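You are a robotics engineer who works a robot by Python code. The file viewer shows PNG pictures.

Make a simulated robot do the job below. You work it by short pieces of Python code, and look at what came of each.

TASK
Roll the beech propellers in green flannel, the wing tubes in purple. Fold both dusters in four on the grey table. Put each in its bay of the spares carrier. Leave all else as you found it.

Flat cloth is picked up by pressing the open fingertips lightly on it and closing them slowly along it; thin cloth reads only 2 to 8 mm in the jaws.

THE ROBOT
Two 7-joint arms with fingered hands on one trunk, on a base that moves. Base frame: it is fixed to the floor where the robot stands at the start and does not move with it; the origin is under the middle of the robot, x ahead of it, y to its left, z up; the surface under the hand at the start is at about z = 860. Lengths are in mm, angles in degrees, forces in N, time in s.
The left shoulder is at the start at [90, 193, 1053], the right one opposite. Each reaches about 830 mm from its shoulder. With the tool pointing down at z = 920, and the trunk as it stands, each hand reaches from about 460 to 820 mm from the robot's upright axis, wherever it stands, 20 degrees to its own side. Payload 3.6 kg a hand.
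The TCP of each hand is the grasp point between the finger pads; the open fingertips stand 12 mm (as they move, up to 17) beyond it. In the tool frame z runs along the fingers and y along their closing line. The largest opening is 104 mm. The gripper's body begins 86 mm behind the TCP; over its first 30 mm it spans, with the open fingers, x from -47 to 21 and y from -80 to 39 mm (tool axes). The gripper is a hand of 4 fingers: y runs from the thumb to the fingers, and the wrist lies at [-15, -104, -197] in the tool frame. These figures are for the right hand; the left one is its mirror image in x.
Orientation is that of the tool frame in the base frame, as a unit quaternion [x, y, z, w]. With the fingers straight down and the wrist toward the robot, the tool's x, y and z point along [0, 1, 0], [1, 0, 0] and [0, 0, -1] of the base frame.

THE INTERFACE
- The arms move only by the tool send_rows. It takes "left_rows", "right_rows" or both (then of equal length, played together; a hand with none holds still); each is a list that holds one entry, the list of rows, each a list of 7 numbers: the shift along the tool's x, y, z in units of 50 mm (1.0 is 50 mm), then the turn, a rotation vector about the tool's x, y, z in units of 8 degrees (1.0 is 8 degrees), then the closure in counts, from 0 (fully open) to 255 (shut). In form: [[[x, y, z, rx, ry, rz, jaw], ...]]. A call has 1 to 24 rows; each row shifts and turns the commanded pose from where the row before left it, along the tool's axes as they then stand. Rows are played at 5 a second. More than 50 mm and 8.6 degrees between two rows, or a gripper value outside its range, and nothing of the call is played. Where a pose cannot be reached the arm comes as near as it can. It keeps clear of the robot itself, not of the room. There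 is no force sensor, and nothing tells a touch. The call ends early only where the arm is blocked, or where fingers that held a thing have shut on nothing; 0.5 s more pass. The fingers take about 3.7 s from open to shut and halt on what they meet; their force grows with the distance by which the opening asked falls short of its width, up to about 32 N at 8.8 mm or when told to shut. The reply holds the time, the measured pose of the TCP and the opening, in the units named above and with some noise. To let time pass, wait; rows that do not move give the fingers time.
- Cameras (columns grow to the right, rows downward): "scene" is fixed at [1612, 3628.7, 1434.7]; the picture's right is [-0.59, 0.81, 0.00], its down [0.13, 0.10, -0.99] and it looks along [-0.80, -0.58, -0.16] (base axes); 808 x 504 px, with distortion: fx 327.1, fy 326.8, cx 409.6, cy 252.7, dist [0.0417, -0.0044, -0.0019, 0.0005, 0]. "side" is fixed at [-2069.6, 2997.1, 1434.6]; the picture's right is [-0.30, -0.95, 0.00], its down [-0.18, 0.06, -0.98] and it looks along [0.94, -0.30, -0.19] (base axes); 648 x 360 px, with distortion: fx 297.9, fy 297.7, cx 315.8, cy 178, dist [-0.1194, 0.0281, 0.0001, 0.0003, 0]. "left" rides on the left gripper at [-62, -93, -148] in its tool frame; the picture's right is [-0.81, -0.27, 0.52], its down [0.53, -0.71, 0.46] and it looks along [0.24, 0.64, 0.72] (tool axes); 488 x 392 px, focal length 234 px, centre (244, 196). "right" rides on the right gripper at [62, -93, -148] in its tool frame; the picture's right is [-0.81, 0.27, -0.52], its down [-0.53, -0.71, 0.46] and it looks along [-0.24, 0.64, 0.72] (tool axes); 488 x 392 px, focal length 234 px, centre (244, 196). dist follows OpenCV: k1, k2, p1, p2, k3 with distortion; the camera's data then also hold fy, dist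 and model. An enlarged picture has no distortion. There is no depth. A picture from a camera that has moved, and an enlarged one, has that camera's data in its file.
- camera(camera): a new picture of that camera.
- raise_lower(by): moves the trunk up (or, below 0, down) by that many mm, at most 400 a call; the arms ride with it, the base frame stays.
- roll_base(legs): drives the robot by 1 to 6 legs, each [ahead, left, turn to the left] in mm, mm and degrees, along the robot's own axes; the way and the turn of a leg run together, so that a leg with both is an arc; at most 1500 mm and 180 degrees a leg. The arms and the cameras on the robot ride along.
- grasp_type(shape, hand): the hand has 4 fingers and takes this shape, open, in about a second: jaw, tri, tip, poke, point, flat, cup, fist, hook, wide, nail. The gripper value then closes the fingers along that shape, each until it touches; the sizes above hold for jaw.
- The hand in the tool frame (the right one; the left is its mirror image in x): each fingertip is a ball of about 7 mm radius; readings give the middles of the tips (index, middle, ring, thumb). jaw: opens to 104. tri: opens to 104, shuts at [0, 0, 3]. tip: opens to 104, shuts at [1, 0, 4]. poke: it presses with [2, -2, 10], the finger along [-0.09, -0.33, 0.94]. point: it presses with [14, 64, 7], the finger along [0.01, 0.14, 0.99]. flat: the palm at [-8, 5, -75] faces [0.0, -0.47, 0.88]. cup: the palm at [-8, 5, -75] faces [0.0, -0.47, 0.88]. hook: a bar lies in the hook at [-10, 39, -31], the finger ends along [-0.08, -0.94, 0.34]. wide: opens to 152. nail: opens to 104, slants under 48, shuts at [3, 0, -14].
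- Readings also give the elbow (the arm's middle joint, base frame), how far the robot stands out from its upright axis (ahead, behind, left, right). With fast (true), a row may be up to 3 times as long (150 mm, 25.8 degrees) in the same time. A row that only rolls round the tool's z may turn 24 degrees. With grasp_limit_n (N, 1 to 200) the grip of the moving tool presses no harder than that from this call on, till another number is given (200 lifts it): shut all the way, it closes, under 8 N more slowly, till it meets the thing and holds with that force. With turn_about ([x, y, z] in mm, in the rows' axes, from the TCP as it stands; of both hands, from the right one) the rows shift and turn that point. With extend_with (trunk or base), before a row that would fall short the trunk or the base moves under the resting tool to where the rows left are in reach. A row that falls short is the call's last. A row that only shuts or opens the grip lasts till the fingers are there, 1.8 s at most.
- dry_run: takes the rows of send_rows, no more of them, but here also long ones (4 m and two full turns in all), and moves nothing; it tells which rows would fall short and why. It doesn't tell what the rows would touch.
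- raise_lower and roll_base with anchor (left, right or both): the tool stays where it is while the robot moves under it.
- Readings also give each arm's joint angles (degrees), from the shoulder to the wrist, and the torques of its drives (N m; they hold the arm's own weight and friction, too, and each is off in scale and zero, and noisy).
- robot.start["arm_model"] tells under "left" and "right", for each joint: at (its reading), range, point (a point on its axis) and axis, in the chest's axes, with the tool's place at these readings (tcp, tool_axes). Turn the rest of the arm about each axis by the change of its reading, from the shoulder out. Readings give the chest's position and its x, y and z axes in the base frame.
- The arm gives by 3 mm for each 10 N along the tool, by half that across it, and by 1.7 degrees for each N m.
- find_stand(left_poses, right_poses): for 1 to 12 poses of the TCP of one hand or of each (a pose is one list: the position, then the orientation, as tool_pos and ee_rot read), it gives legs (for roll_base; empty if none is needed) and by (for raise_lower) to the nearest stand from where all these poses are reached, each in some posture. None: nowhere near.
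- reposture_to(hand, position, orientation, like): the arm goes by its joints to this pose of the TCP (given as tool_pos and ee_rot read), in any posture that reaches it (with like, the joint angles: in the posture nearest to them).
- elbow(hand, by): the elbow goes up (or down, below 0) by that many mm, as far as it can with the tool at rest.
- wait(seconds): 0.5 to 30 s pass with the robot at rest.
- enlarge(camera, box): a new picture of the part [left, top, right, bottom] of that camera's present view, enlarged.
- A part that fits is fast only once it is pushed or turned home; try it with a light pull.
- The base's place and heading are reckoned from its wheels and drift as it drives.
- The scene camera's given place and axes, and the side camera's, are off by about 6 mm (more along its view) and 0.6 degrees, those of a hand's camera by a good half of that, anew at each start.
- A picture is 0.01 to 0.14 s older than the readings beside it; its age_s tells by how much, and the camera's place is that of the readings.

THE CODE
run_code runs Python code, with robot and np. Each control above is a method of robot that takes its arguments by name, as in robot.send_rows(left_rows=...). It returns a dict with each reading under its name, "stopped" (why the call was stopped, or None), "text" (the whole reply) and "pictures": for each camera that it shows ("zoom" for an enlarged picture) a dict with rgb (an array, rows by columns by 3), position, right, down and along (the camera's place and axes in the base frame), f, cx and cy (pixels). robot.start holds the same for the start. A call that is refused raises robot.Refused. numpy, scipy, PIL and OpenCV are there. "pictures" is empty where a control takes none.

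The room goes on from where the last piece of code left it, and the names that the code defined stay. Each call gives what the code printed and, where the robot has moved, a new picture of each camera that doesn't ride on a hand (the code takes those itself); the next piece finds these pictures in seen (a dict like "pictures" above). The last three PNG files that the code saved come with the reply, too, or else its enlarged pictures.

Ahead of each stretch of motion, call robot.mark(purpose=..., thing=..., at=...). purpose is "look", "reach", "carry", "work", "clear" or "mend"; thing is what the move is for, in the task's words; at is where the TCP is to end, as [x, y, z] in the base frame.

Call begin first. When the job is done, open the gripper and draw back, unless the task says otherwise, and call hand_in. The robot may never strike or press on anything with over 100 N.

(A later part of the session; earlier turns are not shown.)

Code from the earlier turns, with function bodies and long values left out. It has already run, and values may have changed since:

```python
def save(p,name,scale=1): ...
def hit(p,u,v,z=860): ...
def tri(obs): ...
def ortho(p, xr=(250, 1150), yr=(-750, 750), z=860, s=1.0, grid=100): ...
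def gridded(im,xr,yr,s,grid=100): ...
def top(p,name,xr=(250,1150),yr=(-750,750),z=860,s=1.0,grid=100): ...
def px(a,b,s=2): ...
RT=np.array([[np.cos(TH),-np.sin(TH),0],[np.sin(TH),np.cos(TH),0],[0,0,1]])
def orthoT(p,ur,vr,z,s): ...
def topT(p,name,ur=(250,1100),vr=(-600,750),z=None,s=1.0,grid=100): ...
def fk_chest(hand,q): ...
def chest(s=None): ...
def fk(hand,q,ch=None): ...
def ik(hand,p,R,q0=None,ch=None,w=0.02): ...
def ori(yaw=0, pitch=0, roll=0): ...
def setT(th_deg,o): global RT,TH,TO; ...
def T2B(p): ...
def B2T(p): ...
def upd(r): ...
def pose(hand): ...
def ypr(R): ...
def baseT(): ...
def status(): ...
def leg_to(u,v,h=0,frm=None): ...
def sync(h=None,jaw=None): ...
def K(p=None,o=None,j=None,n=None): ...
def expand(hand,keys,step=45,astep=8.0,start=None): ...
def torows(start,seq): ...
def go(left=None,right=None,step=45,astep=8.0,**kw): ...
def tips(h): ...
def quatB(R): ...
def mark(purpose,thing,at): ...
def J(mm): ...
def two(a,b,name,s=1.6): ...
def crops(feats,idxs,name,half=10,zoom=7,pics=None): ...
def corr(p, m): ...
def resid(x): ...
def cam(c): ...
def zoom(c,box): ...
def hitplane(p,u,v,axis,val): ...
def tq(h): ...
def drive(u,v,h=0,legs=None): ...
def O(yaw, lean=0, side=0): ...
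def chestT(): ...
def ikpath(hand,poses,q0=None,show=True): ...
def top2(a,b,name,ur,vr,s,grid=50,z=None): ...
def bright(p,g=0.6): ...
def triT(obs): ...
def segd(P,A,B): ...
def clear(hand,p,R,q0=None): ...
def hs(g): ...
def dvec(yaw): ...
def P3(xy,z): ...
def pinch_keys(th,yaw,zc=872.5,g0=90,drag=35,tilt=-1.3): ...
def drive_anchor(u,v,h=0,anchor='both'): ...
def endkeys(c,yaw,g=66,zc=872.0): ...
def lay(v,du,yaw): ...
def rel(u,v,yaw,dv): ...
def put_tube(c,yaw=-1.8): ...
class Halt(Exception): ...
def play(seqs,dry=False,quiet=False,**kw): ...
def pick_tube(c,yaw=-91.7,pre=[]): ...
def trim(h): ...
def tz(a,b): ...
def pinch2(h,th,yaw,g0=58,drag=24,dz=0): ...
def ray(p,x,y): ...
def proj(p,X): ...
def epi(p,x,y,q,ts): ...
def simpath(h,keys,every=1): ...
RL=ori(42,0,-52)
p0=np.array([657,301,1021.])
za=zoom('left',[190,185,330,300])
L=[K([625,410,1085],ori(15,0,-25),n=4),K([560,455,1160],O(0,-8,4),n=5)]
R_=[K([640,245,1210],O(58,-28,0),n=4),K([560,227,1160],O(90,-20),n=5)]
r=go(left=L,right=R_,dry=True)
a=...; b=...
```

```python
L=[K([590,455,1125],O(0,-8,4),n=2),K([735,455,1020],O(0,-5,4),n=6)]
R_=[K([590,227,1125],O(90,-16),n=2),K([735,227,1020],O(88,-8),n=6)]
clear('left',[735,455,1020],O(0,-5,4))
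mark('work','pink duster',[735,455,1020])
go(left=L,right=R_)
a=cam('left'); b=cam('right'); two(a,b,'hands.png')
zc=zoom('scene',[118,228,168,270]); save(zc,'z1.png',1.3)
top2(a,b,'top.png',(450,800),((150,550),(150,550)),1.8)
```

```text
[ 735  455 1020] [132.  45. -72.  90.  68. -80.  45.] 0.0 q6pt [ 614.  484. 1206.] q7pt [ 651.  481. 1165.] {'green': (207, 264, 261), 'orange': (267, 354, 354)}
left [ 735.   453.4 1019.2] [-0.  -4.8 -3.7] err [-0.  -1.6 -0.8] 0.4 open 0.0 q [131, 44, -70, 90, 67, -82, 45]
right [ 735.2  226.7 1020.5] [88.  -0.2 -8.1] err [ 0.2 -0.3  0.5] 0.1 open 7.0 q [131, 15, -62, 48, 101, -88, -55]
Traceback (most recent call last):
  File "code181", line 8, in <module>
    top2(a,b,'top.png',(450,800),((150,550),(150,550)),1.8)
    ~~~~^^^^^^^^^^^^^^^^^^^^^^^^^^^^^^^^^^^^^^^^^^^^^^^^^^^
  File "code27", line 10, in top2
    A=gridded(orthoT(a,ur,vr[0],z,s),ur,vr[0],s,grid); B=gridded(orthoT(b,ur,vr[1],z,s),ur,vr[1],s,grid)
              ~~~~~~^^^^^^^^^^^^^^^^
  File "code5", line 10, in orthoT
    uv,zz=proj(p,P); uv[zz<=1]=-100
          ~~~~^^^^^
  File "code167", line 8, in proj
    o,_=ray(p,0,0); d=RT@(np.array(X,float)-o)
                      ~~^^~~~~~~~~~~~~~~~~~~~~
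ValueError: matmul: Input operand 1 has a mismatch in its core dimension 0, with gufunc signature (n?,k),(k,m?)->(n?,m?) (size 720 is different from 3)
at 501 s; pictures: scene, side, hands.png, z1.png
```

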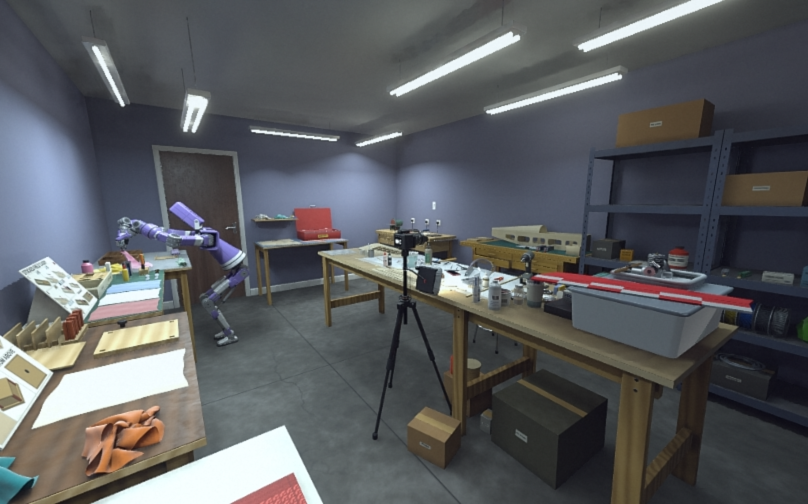

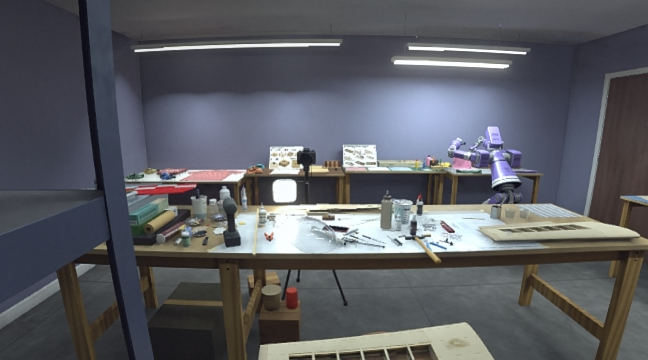

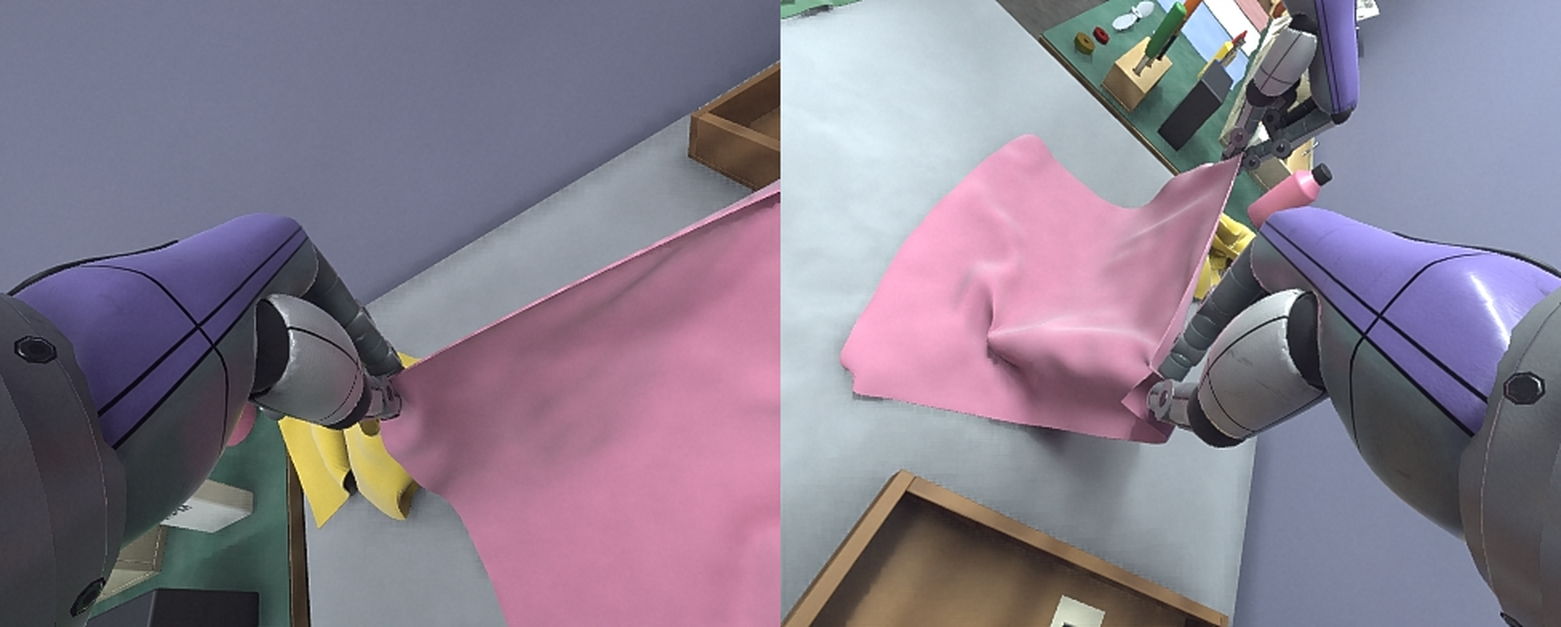

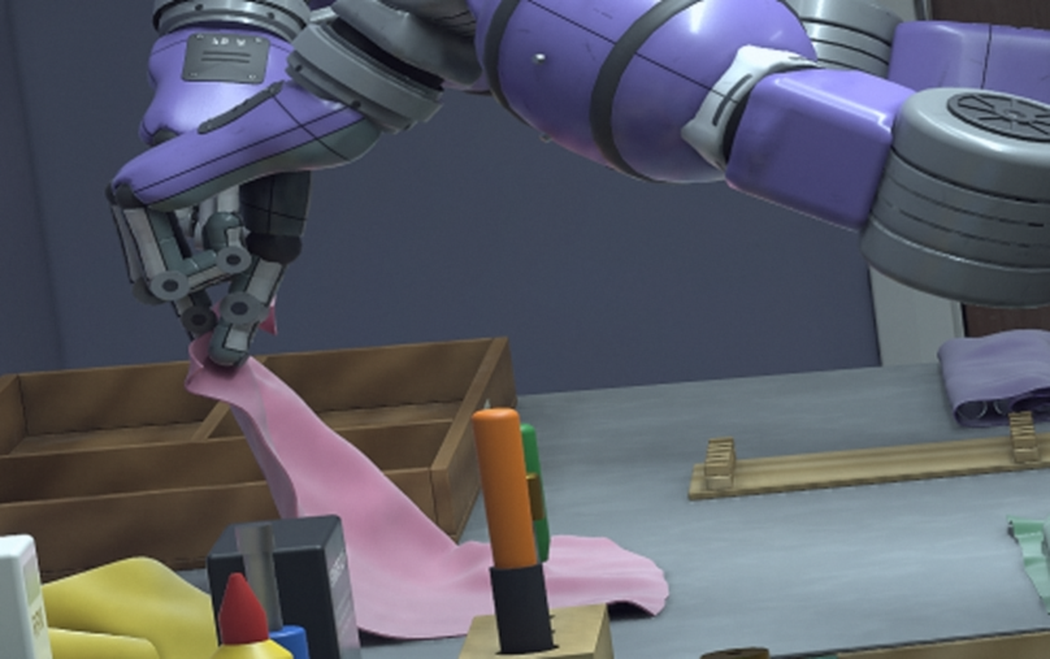

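```python
import linecache,re
rayT=ray; 
def projT(p,X):
    o,_=rayT(p,0,0); d=RT@(np.array(X,float)-o)
    return np.array([p['cx']+p['f']*d@p['right']/(d@p['along']),p['cy']+p['f']*d@p['down']/(d@p['along'])])
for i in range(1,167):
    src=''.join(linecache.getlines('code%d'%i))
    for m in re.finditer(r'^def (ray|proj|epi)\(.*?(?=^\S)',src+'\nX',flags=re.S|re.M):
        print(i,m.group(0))
```

```text
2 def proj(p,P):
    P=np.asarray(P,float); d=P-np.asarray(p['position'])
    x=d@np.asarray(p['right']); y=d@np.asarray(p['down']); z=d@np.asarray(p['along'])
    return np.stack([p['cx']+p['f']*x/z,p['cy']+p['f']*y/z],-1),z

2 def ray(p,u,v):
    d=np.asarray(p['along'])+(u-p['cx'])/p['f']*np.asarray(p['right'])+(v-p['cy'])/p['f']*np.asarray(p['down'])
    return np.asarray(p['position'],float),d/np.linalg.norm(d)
at 501 s; pictures: none, as the robot has not moved
```

```python
src=''.join(linecache.getlines('code2'))
for m in re.finditer(r'^def (ray|proj)\(.*?(?=^\S)',src+'\nX',flags=re.S|re.M): exec(m.group(0))
def rayT(p,x,y):
    o,d=ray(p,x,y); return B2T(o),RT.T@d
def projT(p,X):
    o,_=rayT(p,0,0); d=RT@(np.array(X,float)-o)
    return np.array([p['cx']+p['f']*d@p['right']/(d@p['along']),p['cy']+p['f']*d@p['down']/(d@p['along'])])
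topT(b,'top.png',(470,800),(160,540),z=863,s=2.4,grid=50)
zb=zoom('right',[20,70,260,290]); save(zb,'z1.png',2)
```

```text
at 501 s; pictures: top.png, z1.png
```

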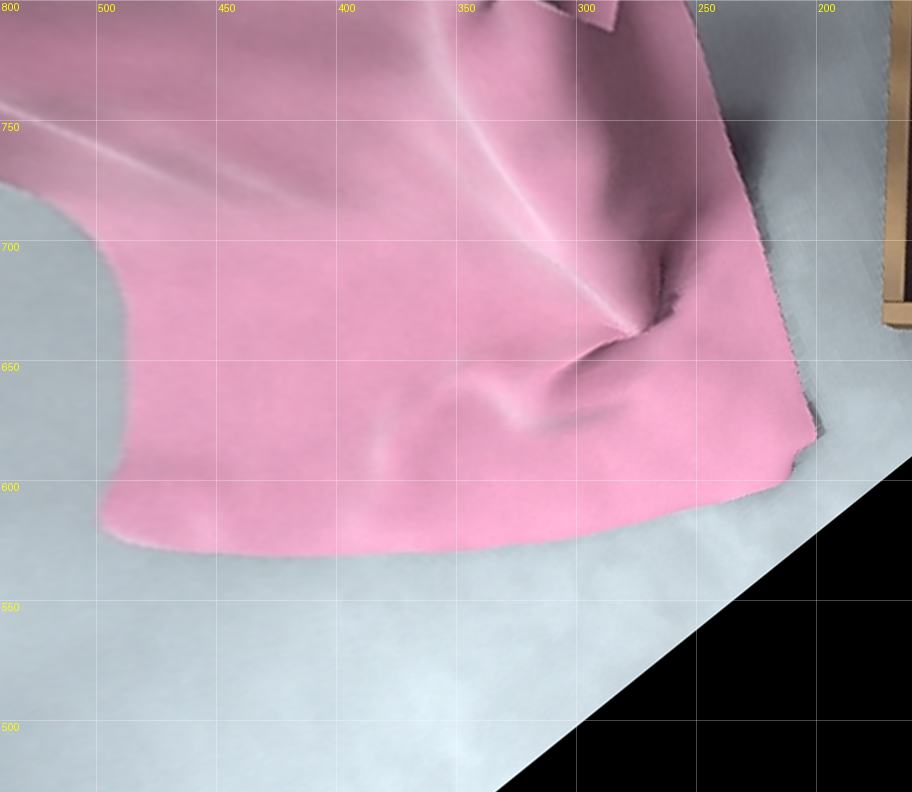

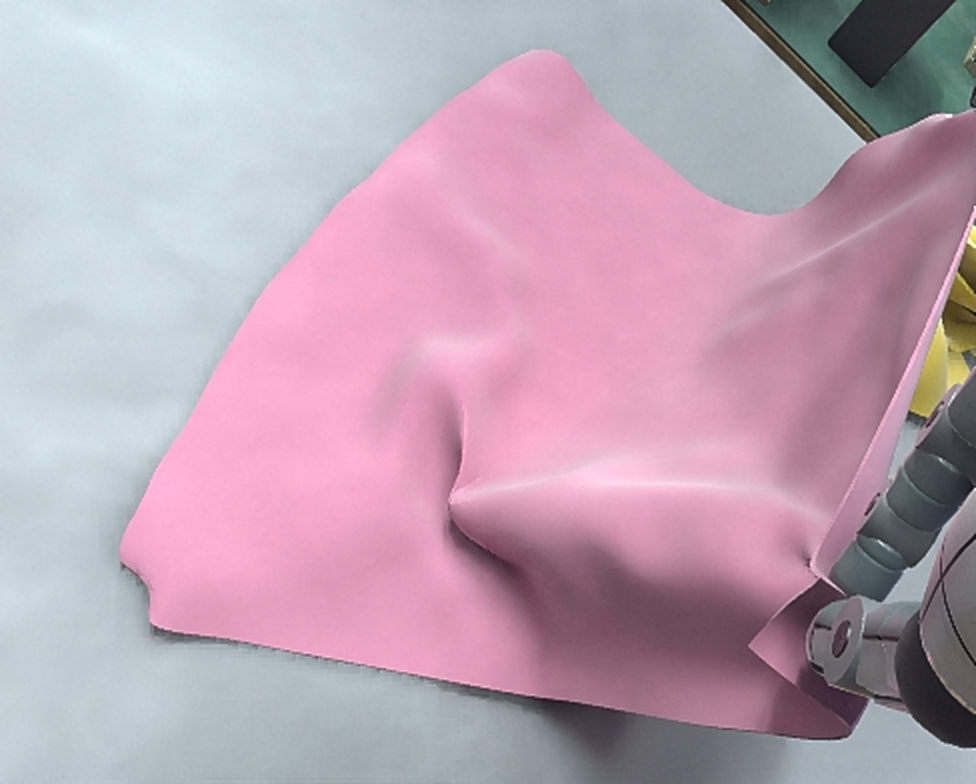

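```python
zc=zoom('scene',[134,254,154,272]); save(zc,'z1.png',1.3)
zs=zoom('side',[452,156,484,174]); save(zs,'z2.png',1.5)
zb=zoom('right',[20,70,180,260]); save(zb,'z3.png',2)
```

```text
at 501 s; pictures: z1.png, z2.png, z3.png
```

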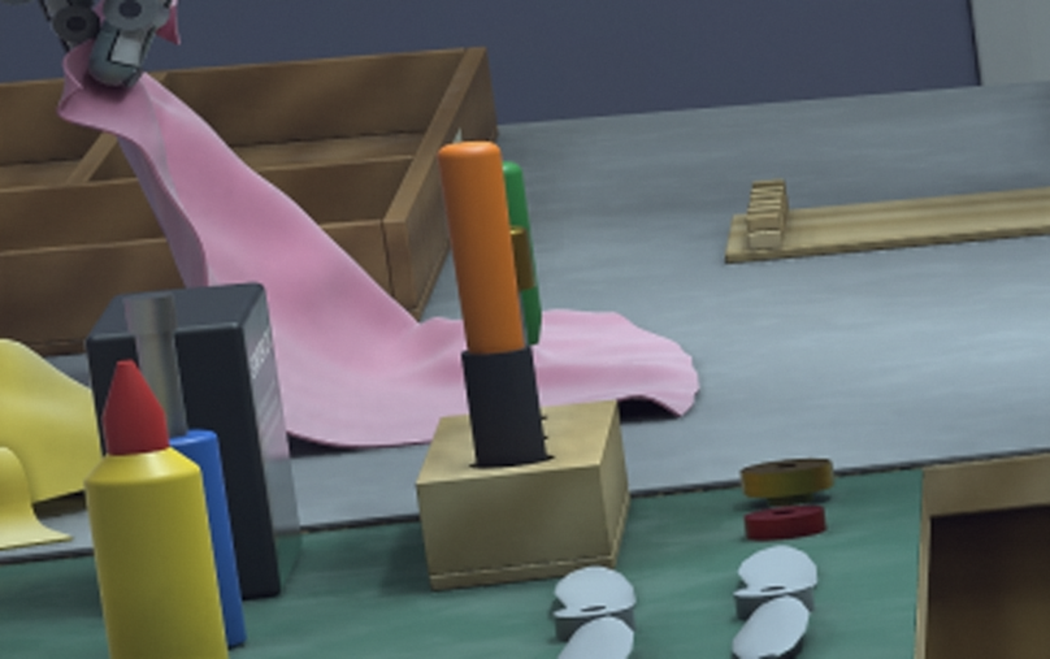

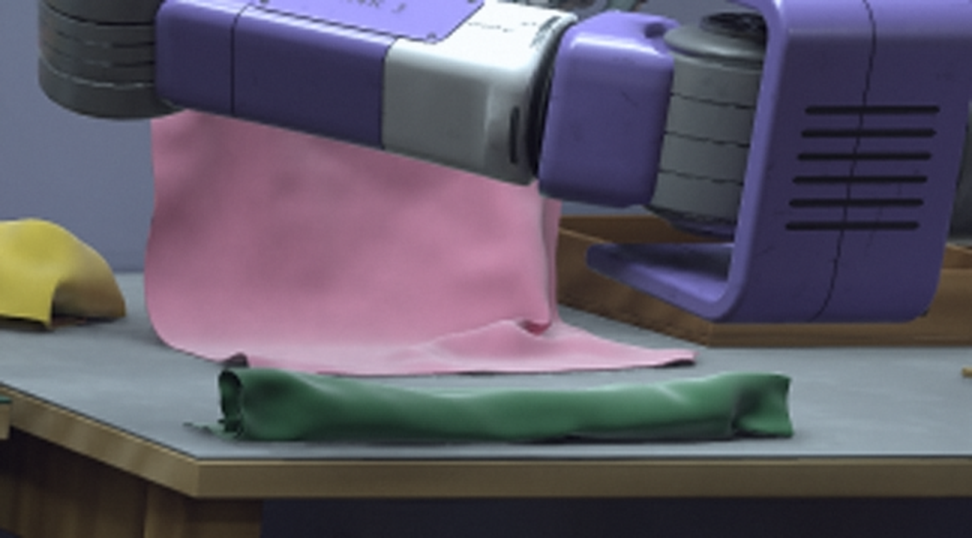

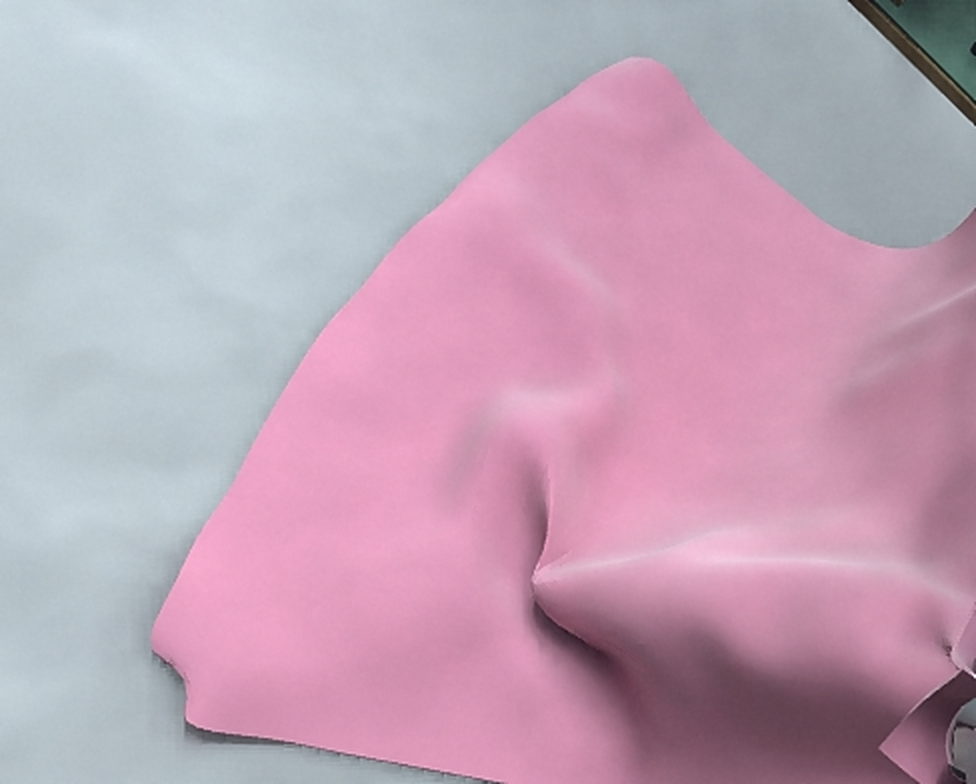

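```python
for pt in [(405,515),(418,487),(320,525),(410,355)]: print(B2T(hit(a,pt[0]/1.6,pt[1]/1.6,865)).round())
L=[K([803,458,975],O(0,-10,4),n=4)]; R_=[K([778,227,975],O(80,-20),n=4)]
simpath('left',L,3); simpath('right',R_,3)
clear('left',[803,458,975],O(0,-10,4))
```

```text
[732. 532. 865.]
[747. 515. 865.]
[755. 613. 865.]
[870. 482. 865.]
0 [ 752.  456. 1009.] [129.  44. -71.  87.  65. -78.  44.] 0.0 0.0
3 [803. 458. 975.] [125.  40. -72.  78.  60. -68.  40.] 0.0 0.0
0 [ 746.  227. 1009.] [129.  17. -62.  52.  99. -84. -53.] 0.0 0.0
3 [778. 227. 975.] [124.  21. -64.  61.  91. -70. -50.] 0.0 0.0
[803 458 975] [125.  40. -72.  78.  60. -68.  40.] 0.0 q6pt [ 666.  487. 1150.] q7pt [ 706.  484. 1112.] {'green': (173, 246, 251), 'orange': (254, 340, 342)}
at 501 s; pictures: none, as the robot has not moved
```

```python
L=[K([803,452,978],O(0,-10,4),n=4)]; R_=[K([782,223,978],O(82,-18),n=4)]
go(left=L,right=R_)
a=cam('left'); b=cam('right'); two(a,b,'hands.png')
topT(b,'top.png',(500,830),(160,540),z=863,s=2.4,grid=50)
zs=zoom('side',[452,156,484,174]); save(zs,'z2.png',1.5)
```

```text
left [803.4 450.  977.5] [-0.1 -9.8 -3.9] err [ 0.4 -2.  -0.5] 0.2 open 0.0 q [127, 39, -74, 78, 61, -68, 42]
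right [782.8 222.7 977.4] [ 82.4  -2.3 -17.8] err [ 0.8 -0.3 -0.6] 0.2 open 7.0 q [126, 19, -64, 54, 94, -73, -55]
at 503 s; pictures: scene, side, hands.png, top.png, z2.png
```

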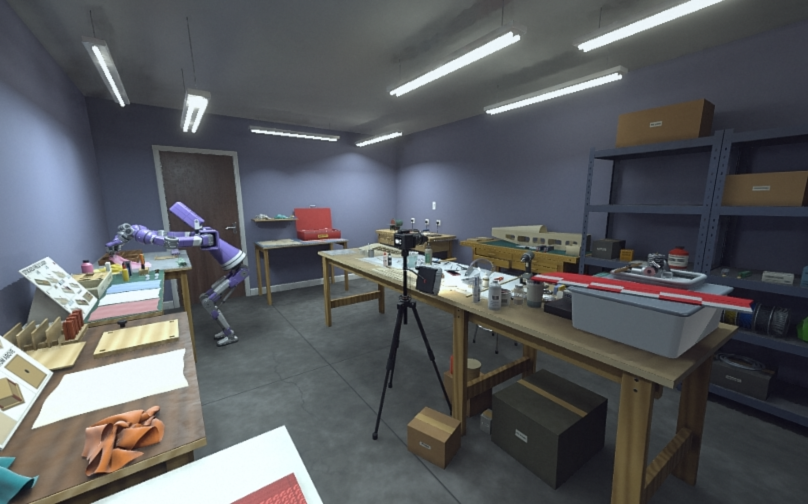

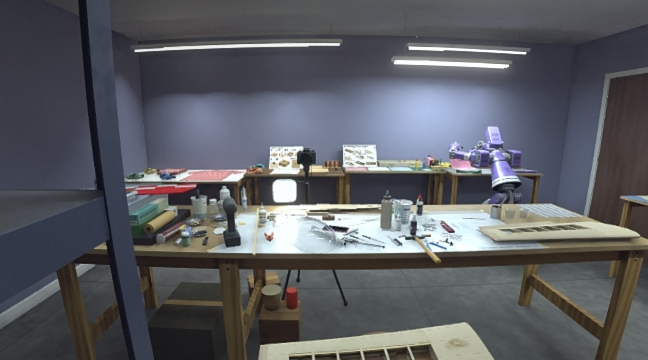

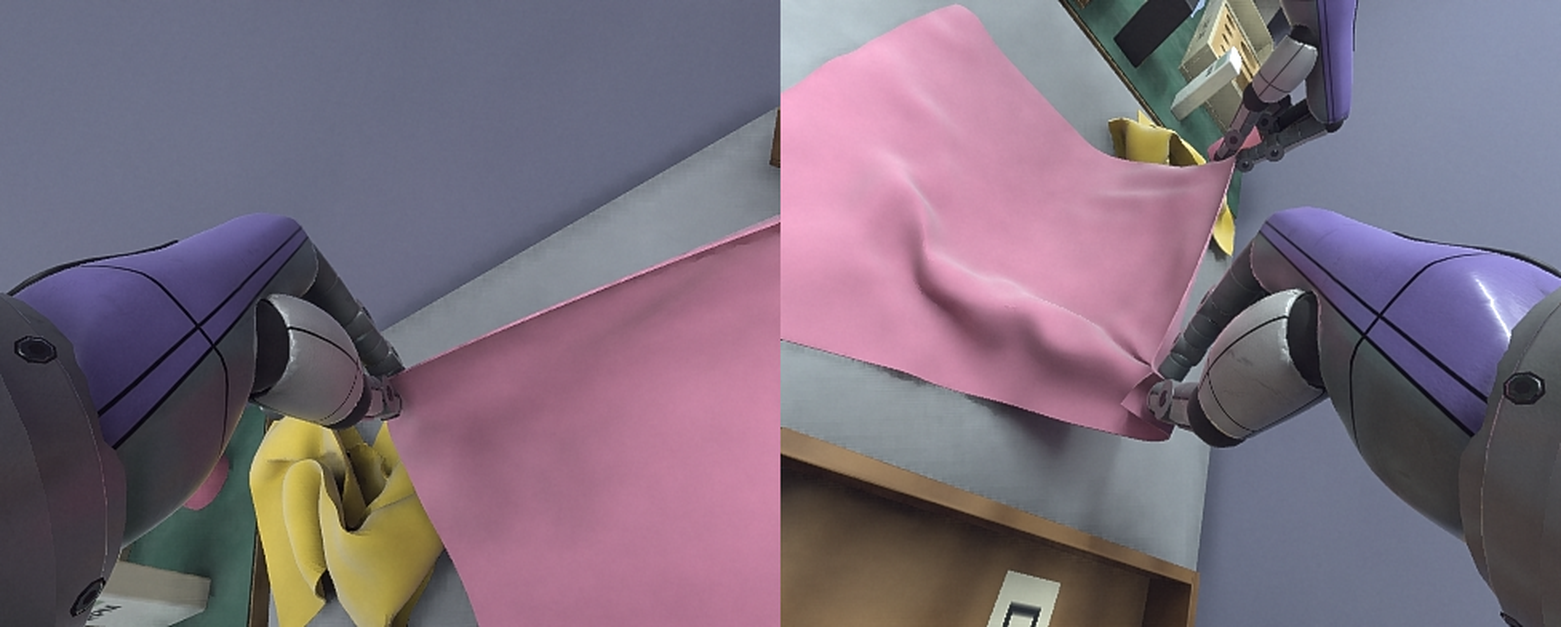

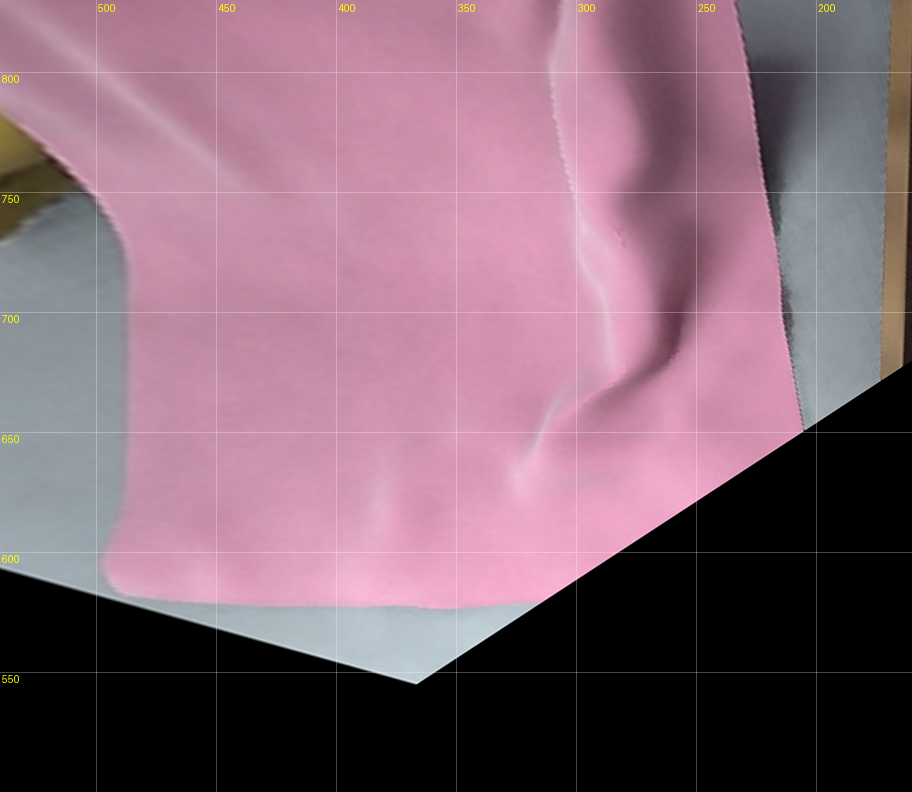

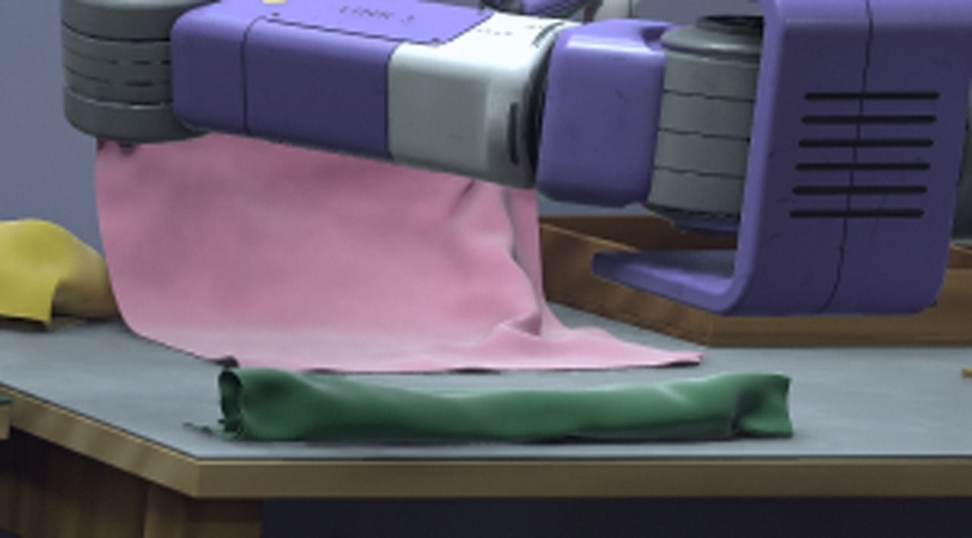

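```python
L=[K([740,460,988],O(0,-6,4),n=2),K([685,465,978],O(0,-4,4),n=2),K([635,468,940],O(-4,-4,5),n=2),K([603,469,903],O(-8,-4,6),n=2)]
R_=[K([745,231,980],O(86,-10),n=2),K([695,236,970],O(88,-6),n=2),K([650,239,936],O(88,-3),n=2),K([622,240,903],O(88,0),n=2)]
simpath('left',L,3); clear('left',[590,469,876],O(-8,-4,6))
mark('work','pink duster',[590,469,876])
go(left=L,right=R_)
a=cam('left'); b=cam('right'); two(a,b,'hands.png')
zc=zoom('scene',[128,250,156,272]); save(zc,'z1.png',1.3)
```

```text
0 [772. 456. 983.] [127.  43. -73.  86.  63. -72.  44.] 0.0 0.0
3 [685. 465. 978.] [128.  54. -72. 106.  67. -80.  52.] 0.0 0.0
6 [619. 468. 922.] [120.  67. -73. 123.  65. -71.  54.] 0.0 0.0
[590 469 876] [116.  72. -78. 130.  59. -64.  57.] 0.0 q6pt [ 475.  519. 1062.] q7pt [ 511.  510. 1021.] {'green': (221, 204, 196), 'orange': (296, 312, 311)}
left [602.6 467.  902.6] [-7.9 -4.6 -5.2] err [-0.4 -2.  -0.4] 0.3 open 0.0 q [116, 69, -73, 127, 64, -69, 54]
right [622.3 239.7 902.5] [87.9  0.2 -0.2] err [ 0.3 -0.3 -0.5] 0.3 open 7.0 q [114, 32, -65, 90, 100, -77, -32]
at 505 s; pictures: scene, side, hands.png, z1.png
```

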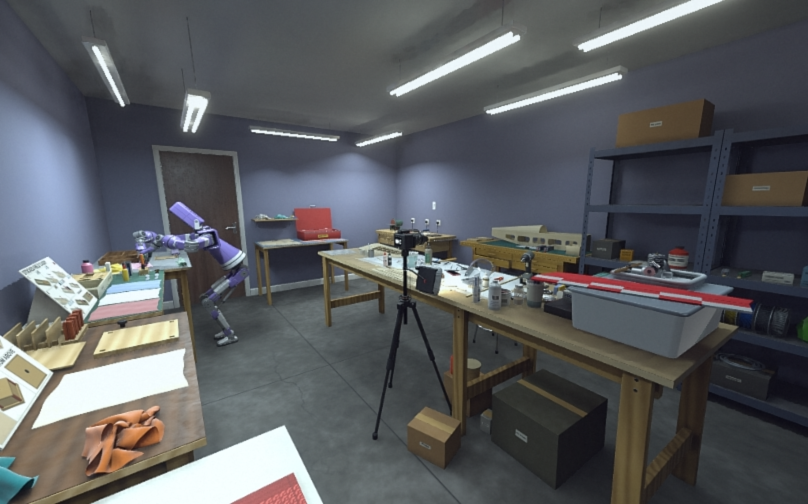

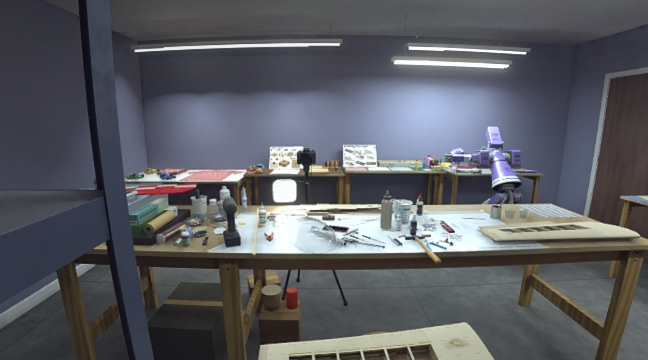

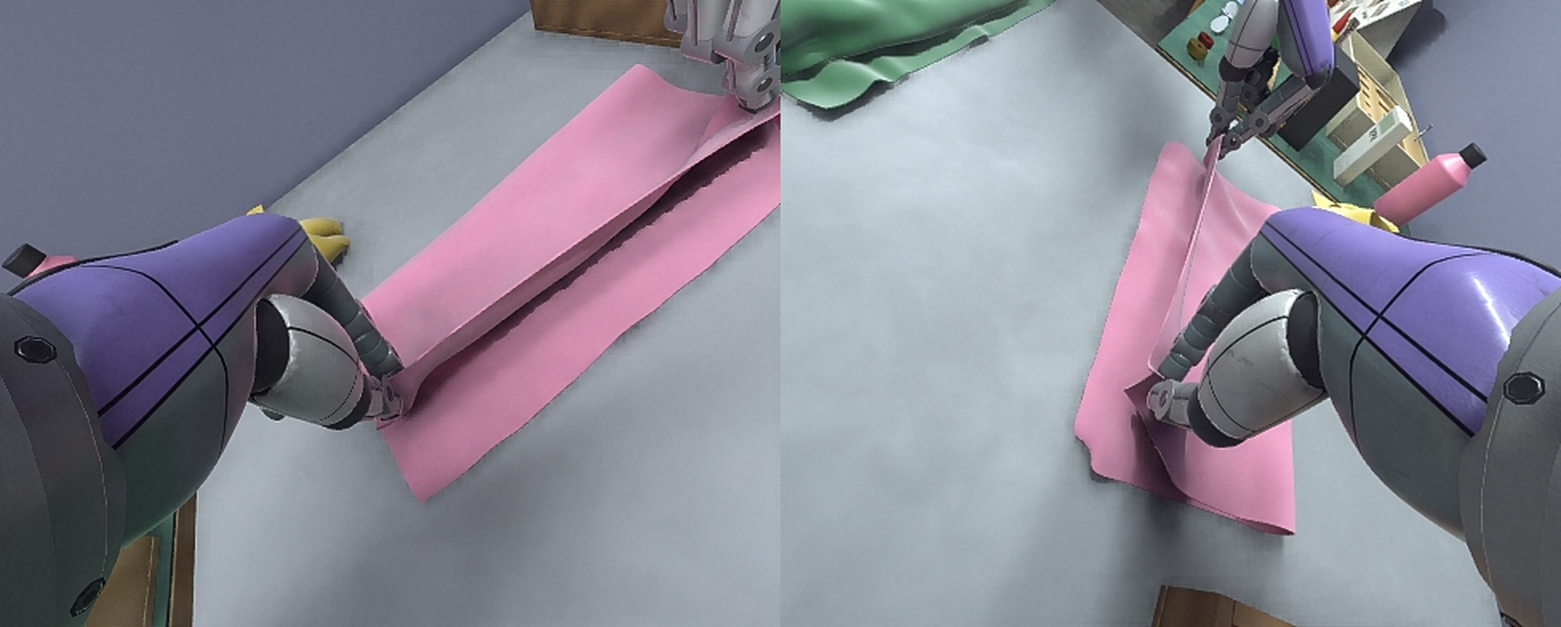

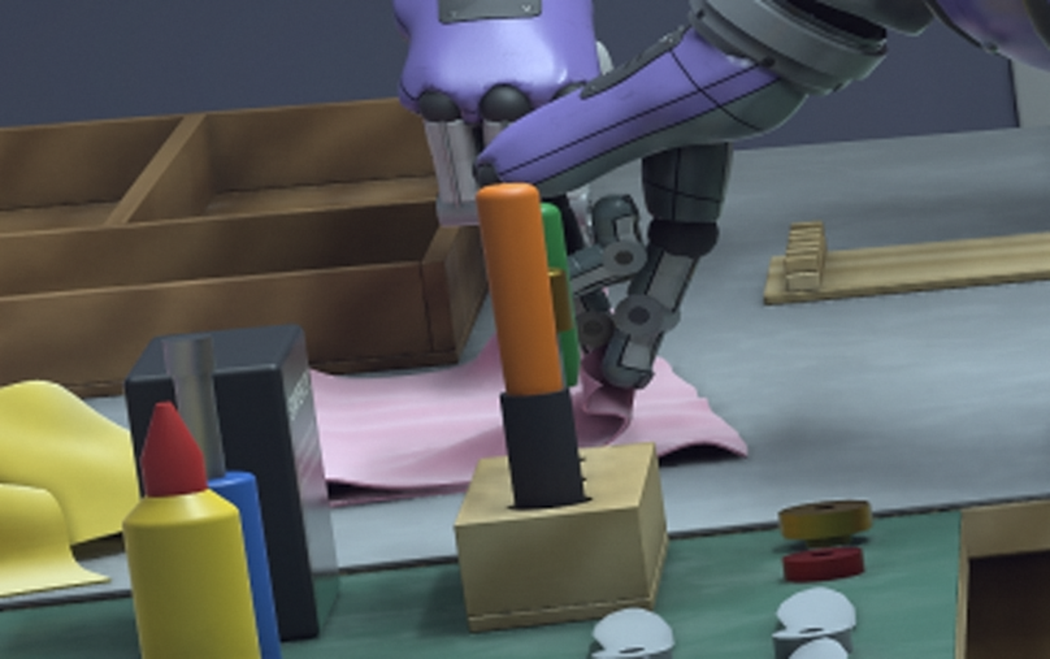

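```python
top2(a,b,'top.png',(530,790),((300,540),(160,400)),3.0)
za=zoom('left',[200,190,320,320]); save(za,'z1.png',2)
zb=zoom('right',[170,200,330,345]); save(zb,'z2.png',2)
print(tips('left')[[0,3]],tips('right')[[0,3]])
```

```text
[[604.71349179 464.43996186 899.0759197 ]
 [600.46746814 474.23394861 899.51078363]] [[620.96779771 246.47053921 899.17164833]
 [621.21963591 231.45442899 900.02780919]]
at 505 s; pictures: top.png, z1.png, z2.png
```

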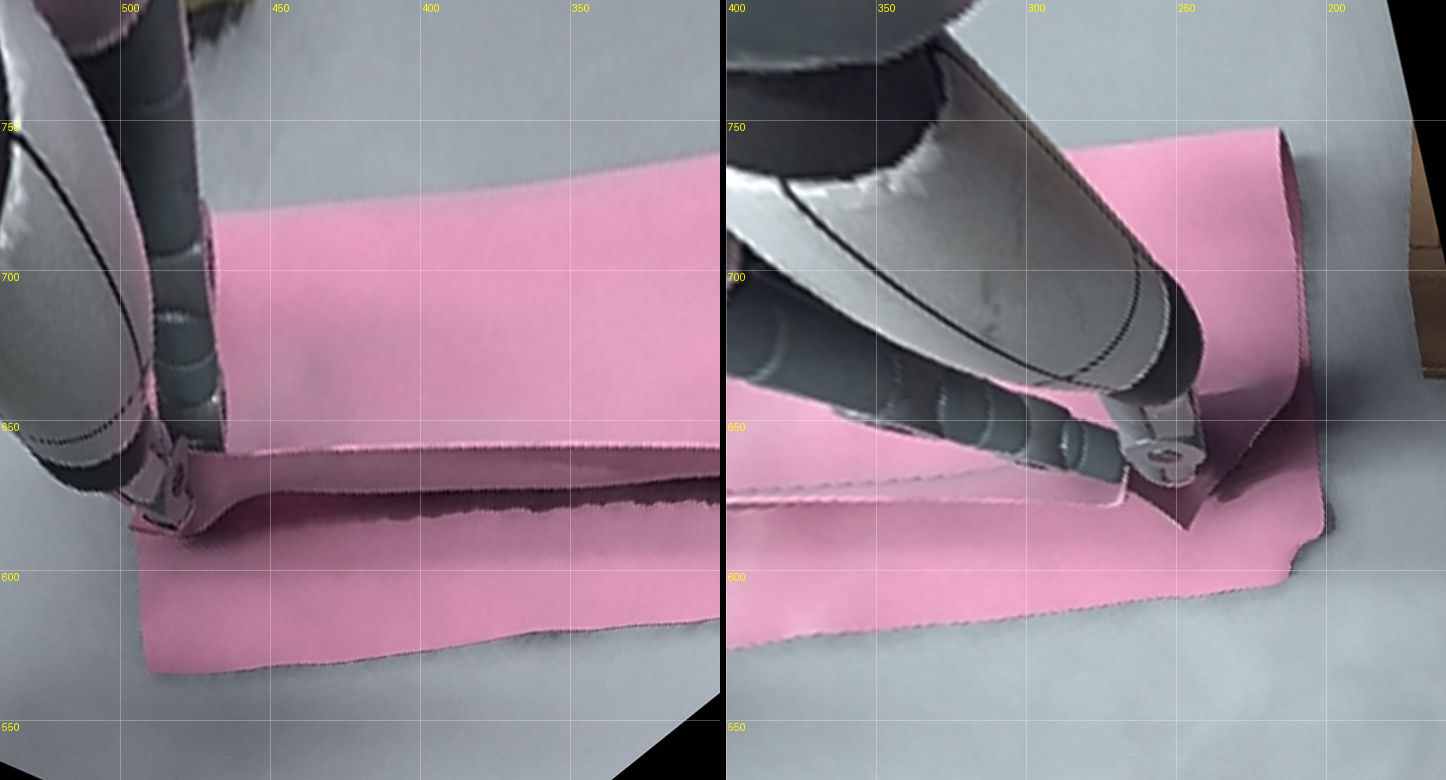

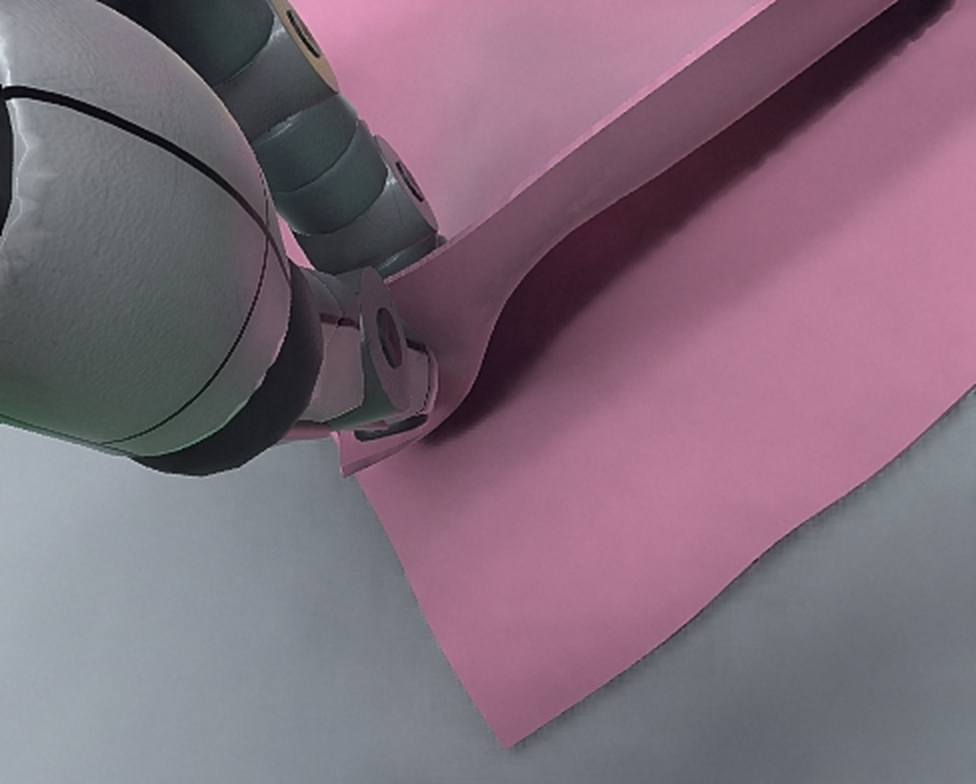

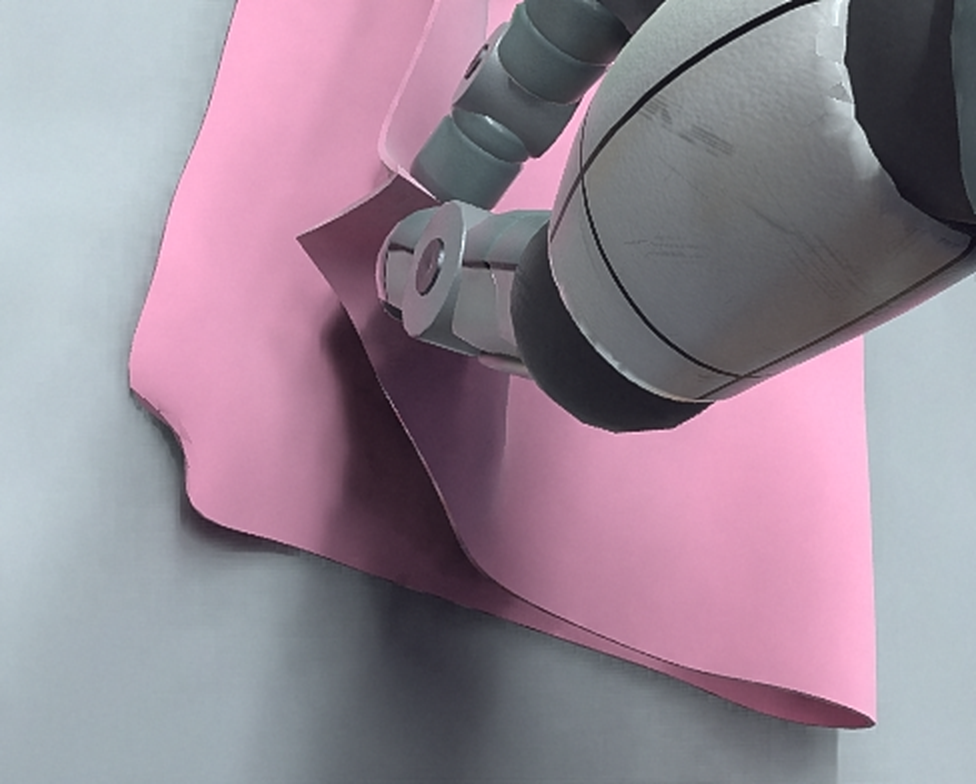

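```python
go(left=[K([579,471,879],O(-4,-6,6),n=3)],right=[K([609,242,877],O(94,0),n=3)])
mark('clear','pink duster',[570,470,930])
go(left=[K([568,471,880],j=J(24),n=5),K([562,470,935],O(-20,-4,4),J(34),n=3)],right=[K([610,229,876],j=J(28),n=5),K([610,226,935],O(92,0),J(38),n=3)])
a=cam('left'); b=cam('right'); two(a,b,'hands.png')
top2(a,b,'top.png',(530,790),((300,540),(160,400)),3.0)
zc=zoom('scene',[128,250,156,272]); save(zc,'z1.png',1.3)
```

```text
left [579.  469.4 879.8] [-3.8 -6.5 -5.6] err [ 0.  -1.6  0.8] 0.2 open 0.0 q [112, 73, -74, 134, 55, -68, 64]
right [609.4 242.  877.2] [93.9  0.1 -0.2] err [ 0.4 -0.   0.2] 0.3 open 7.0 q [112, 32, -67, 91, 102, -77, -39]
left [561.9 468.7 934. ] [-20.1  -5.4  -2.3] err [-0.1 -1.3 -1. ] 0.3 open 33.6 q [118, 76, -68, 132, 75, -68, 40]
right [610.5 225.9 935.1] [92.2  0.2 -0.1] err [ 0.5 -0.1  0.1] 0.3 open 38.0 q [117, 33, -63, 90, 105, -82, -35]
at 509 s; pictures: scene, side, hands.png, top.png, z1.png
```

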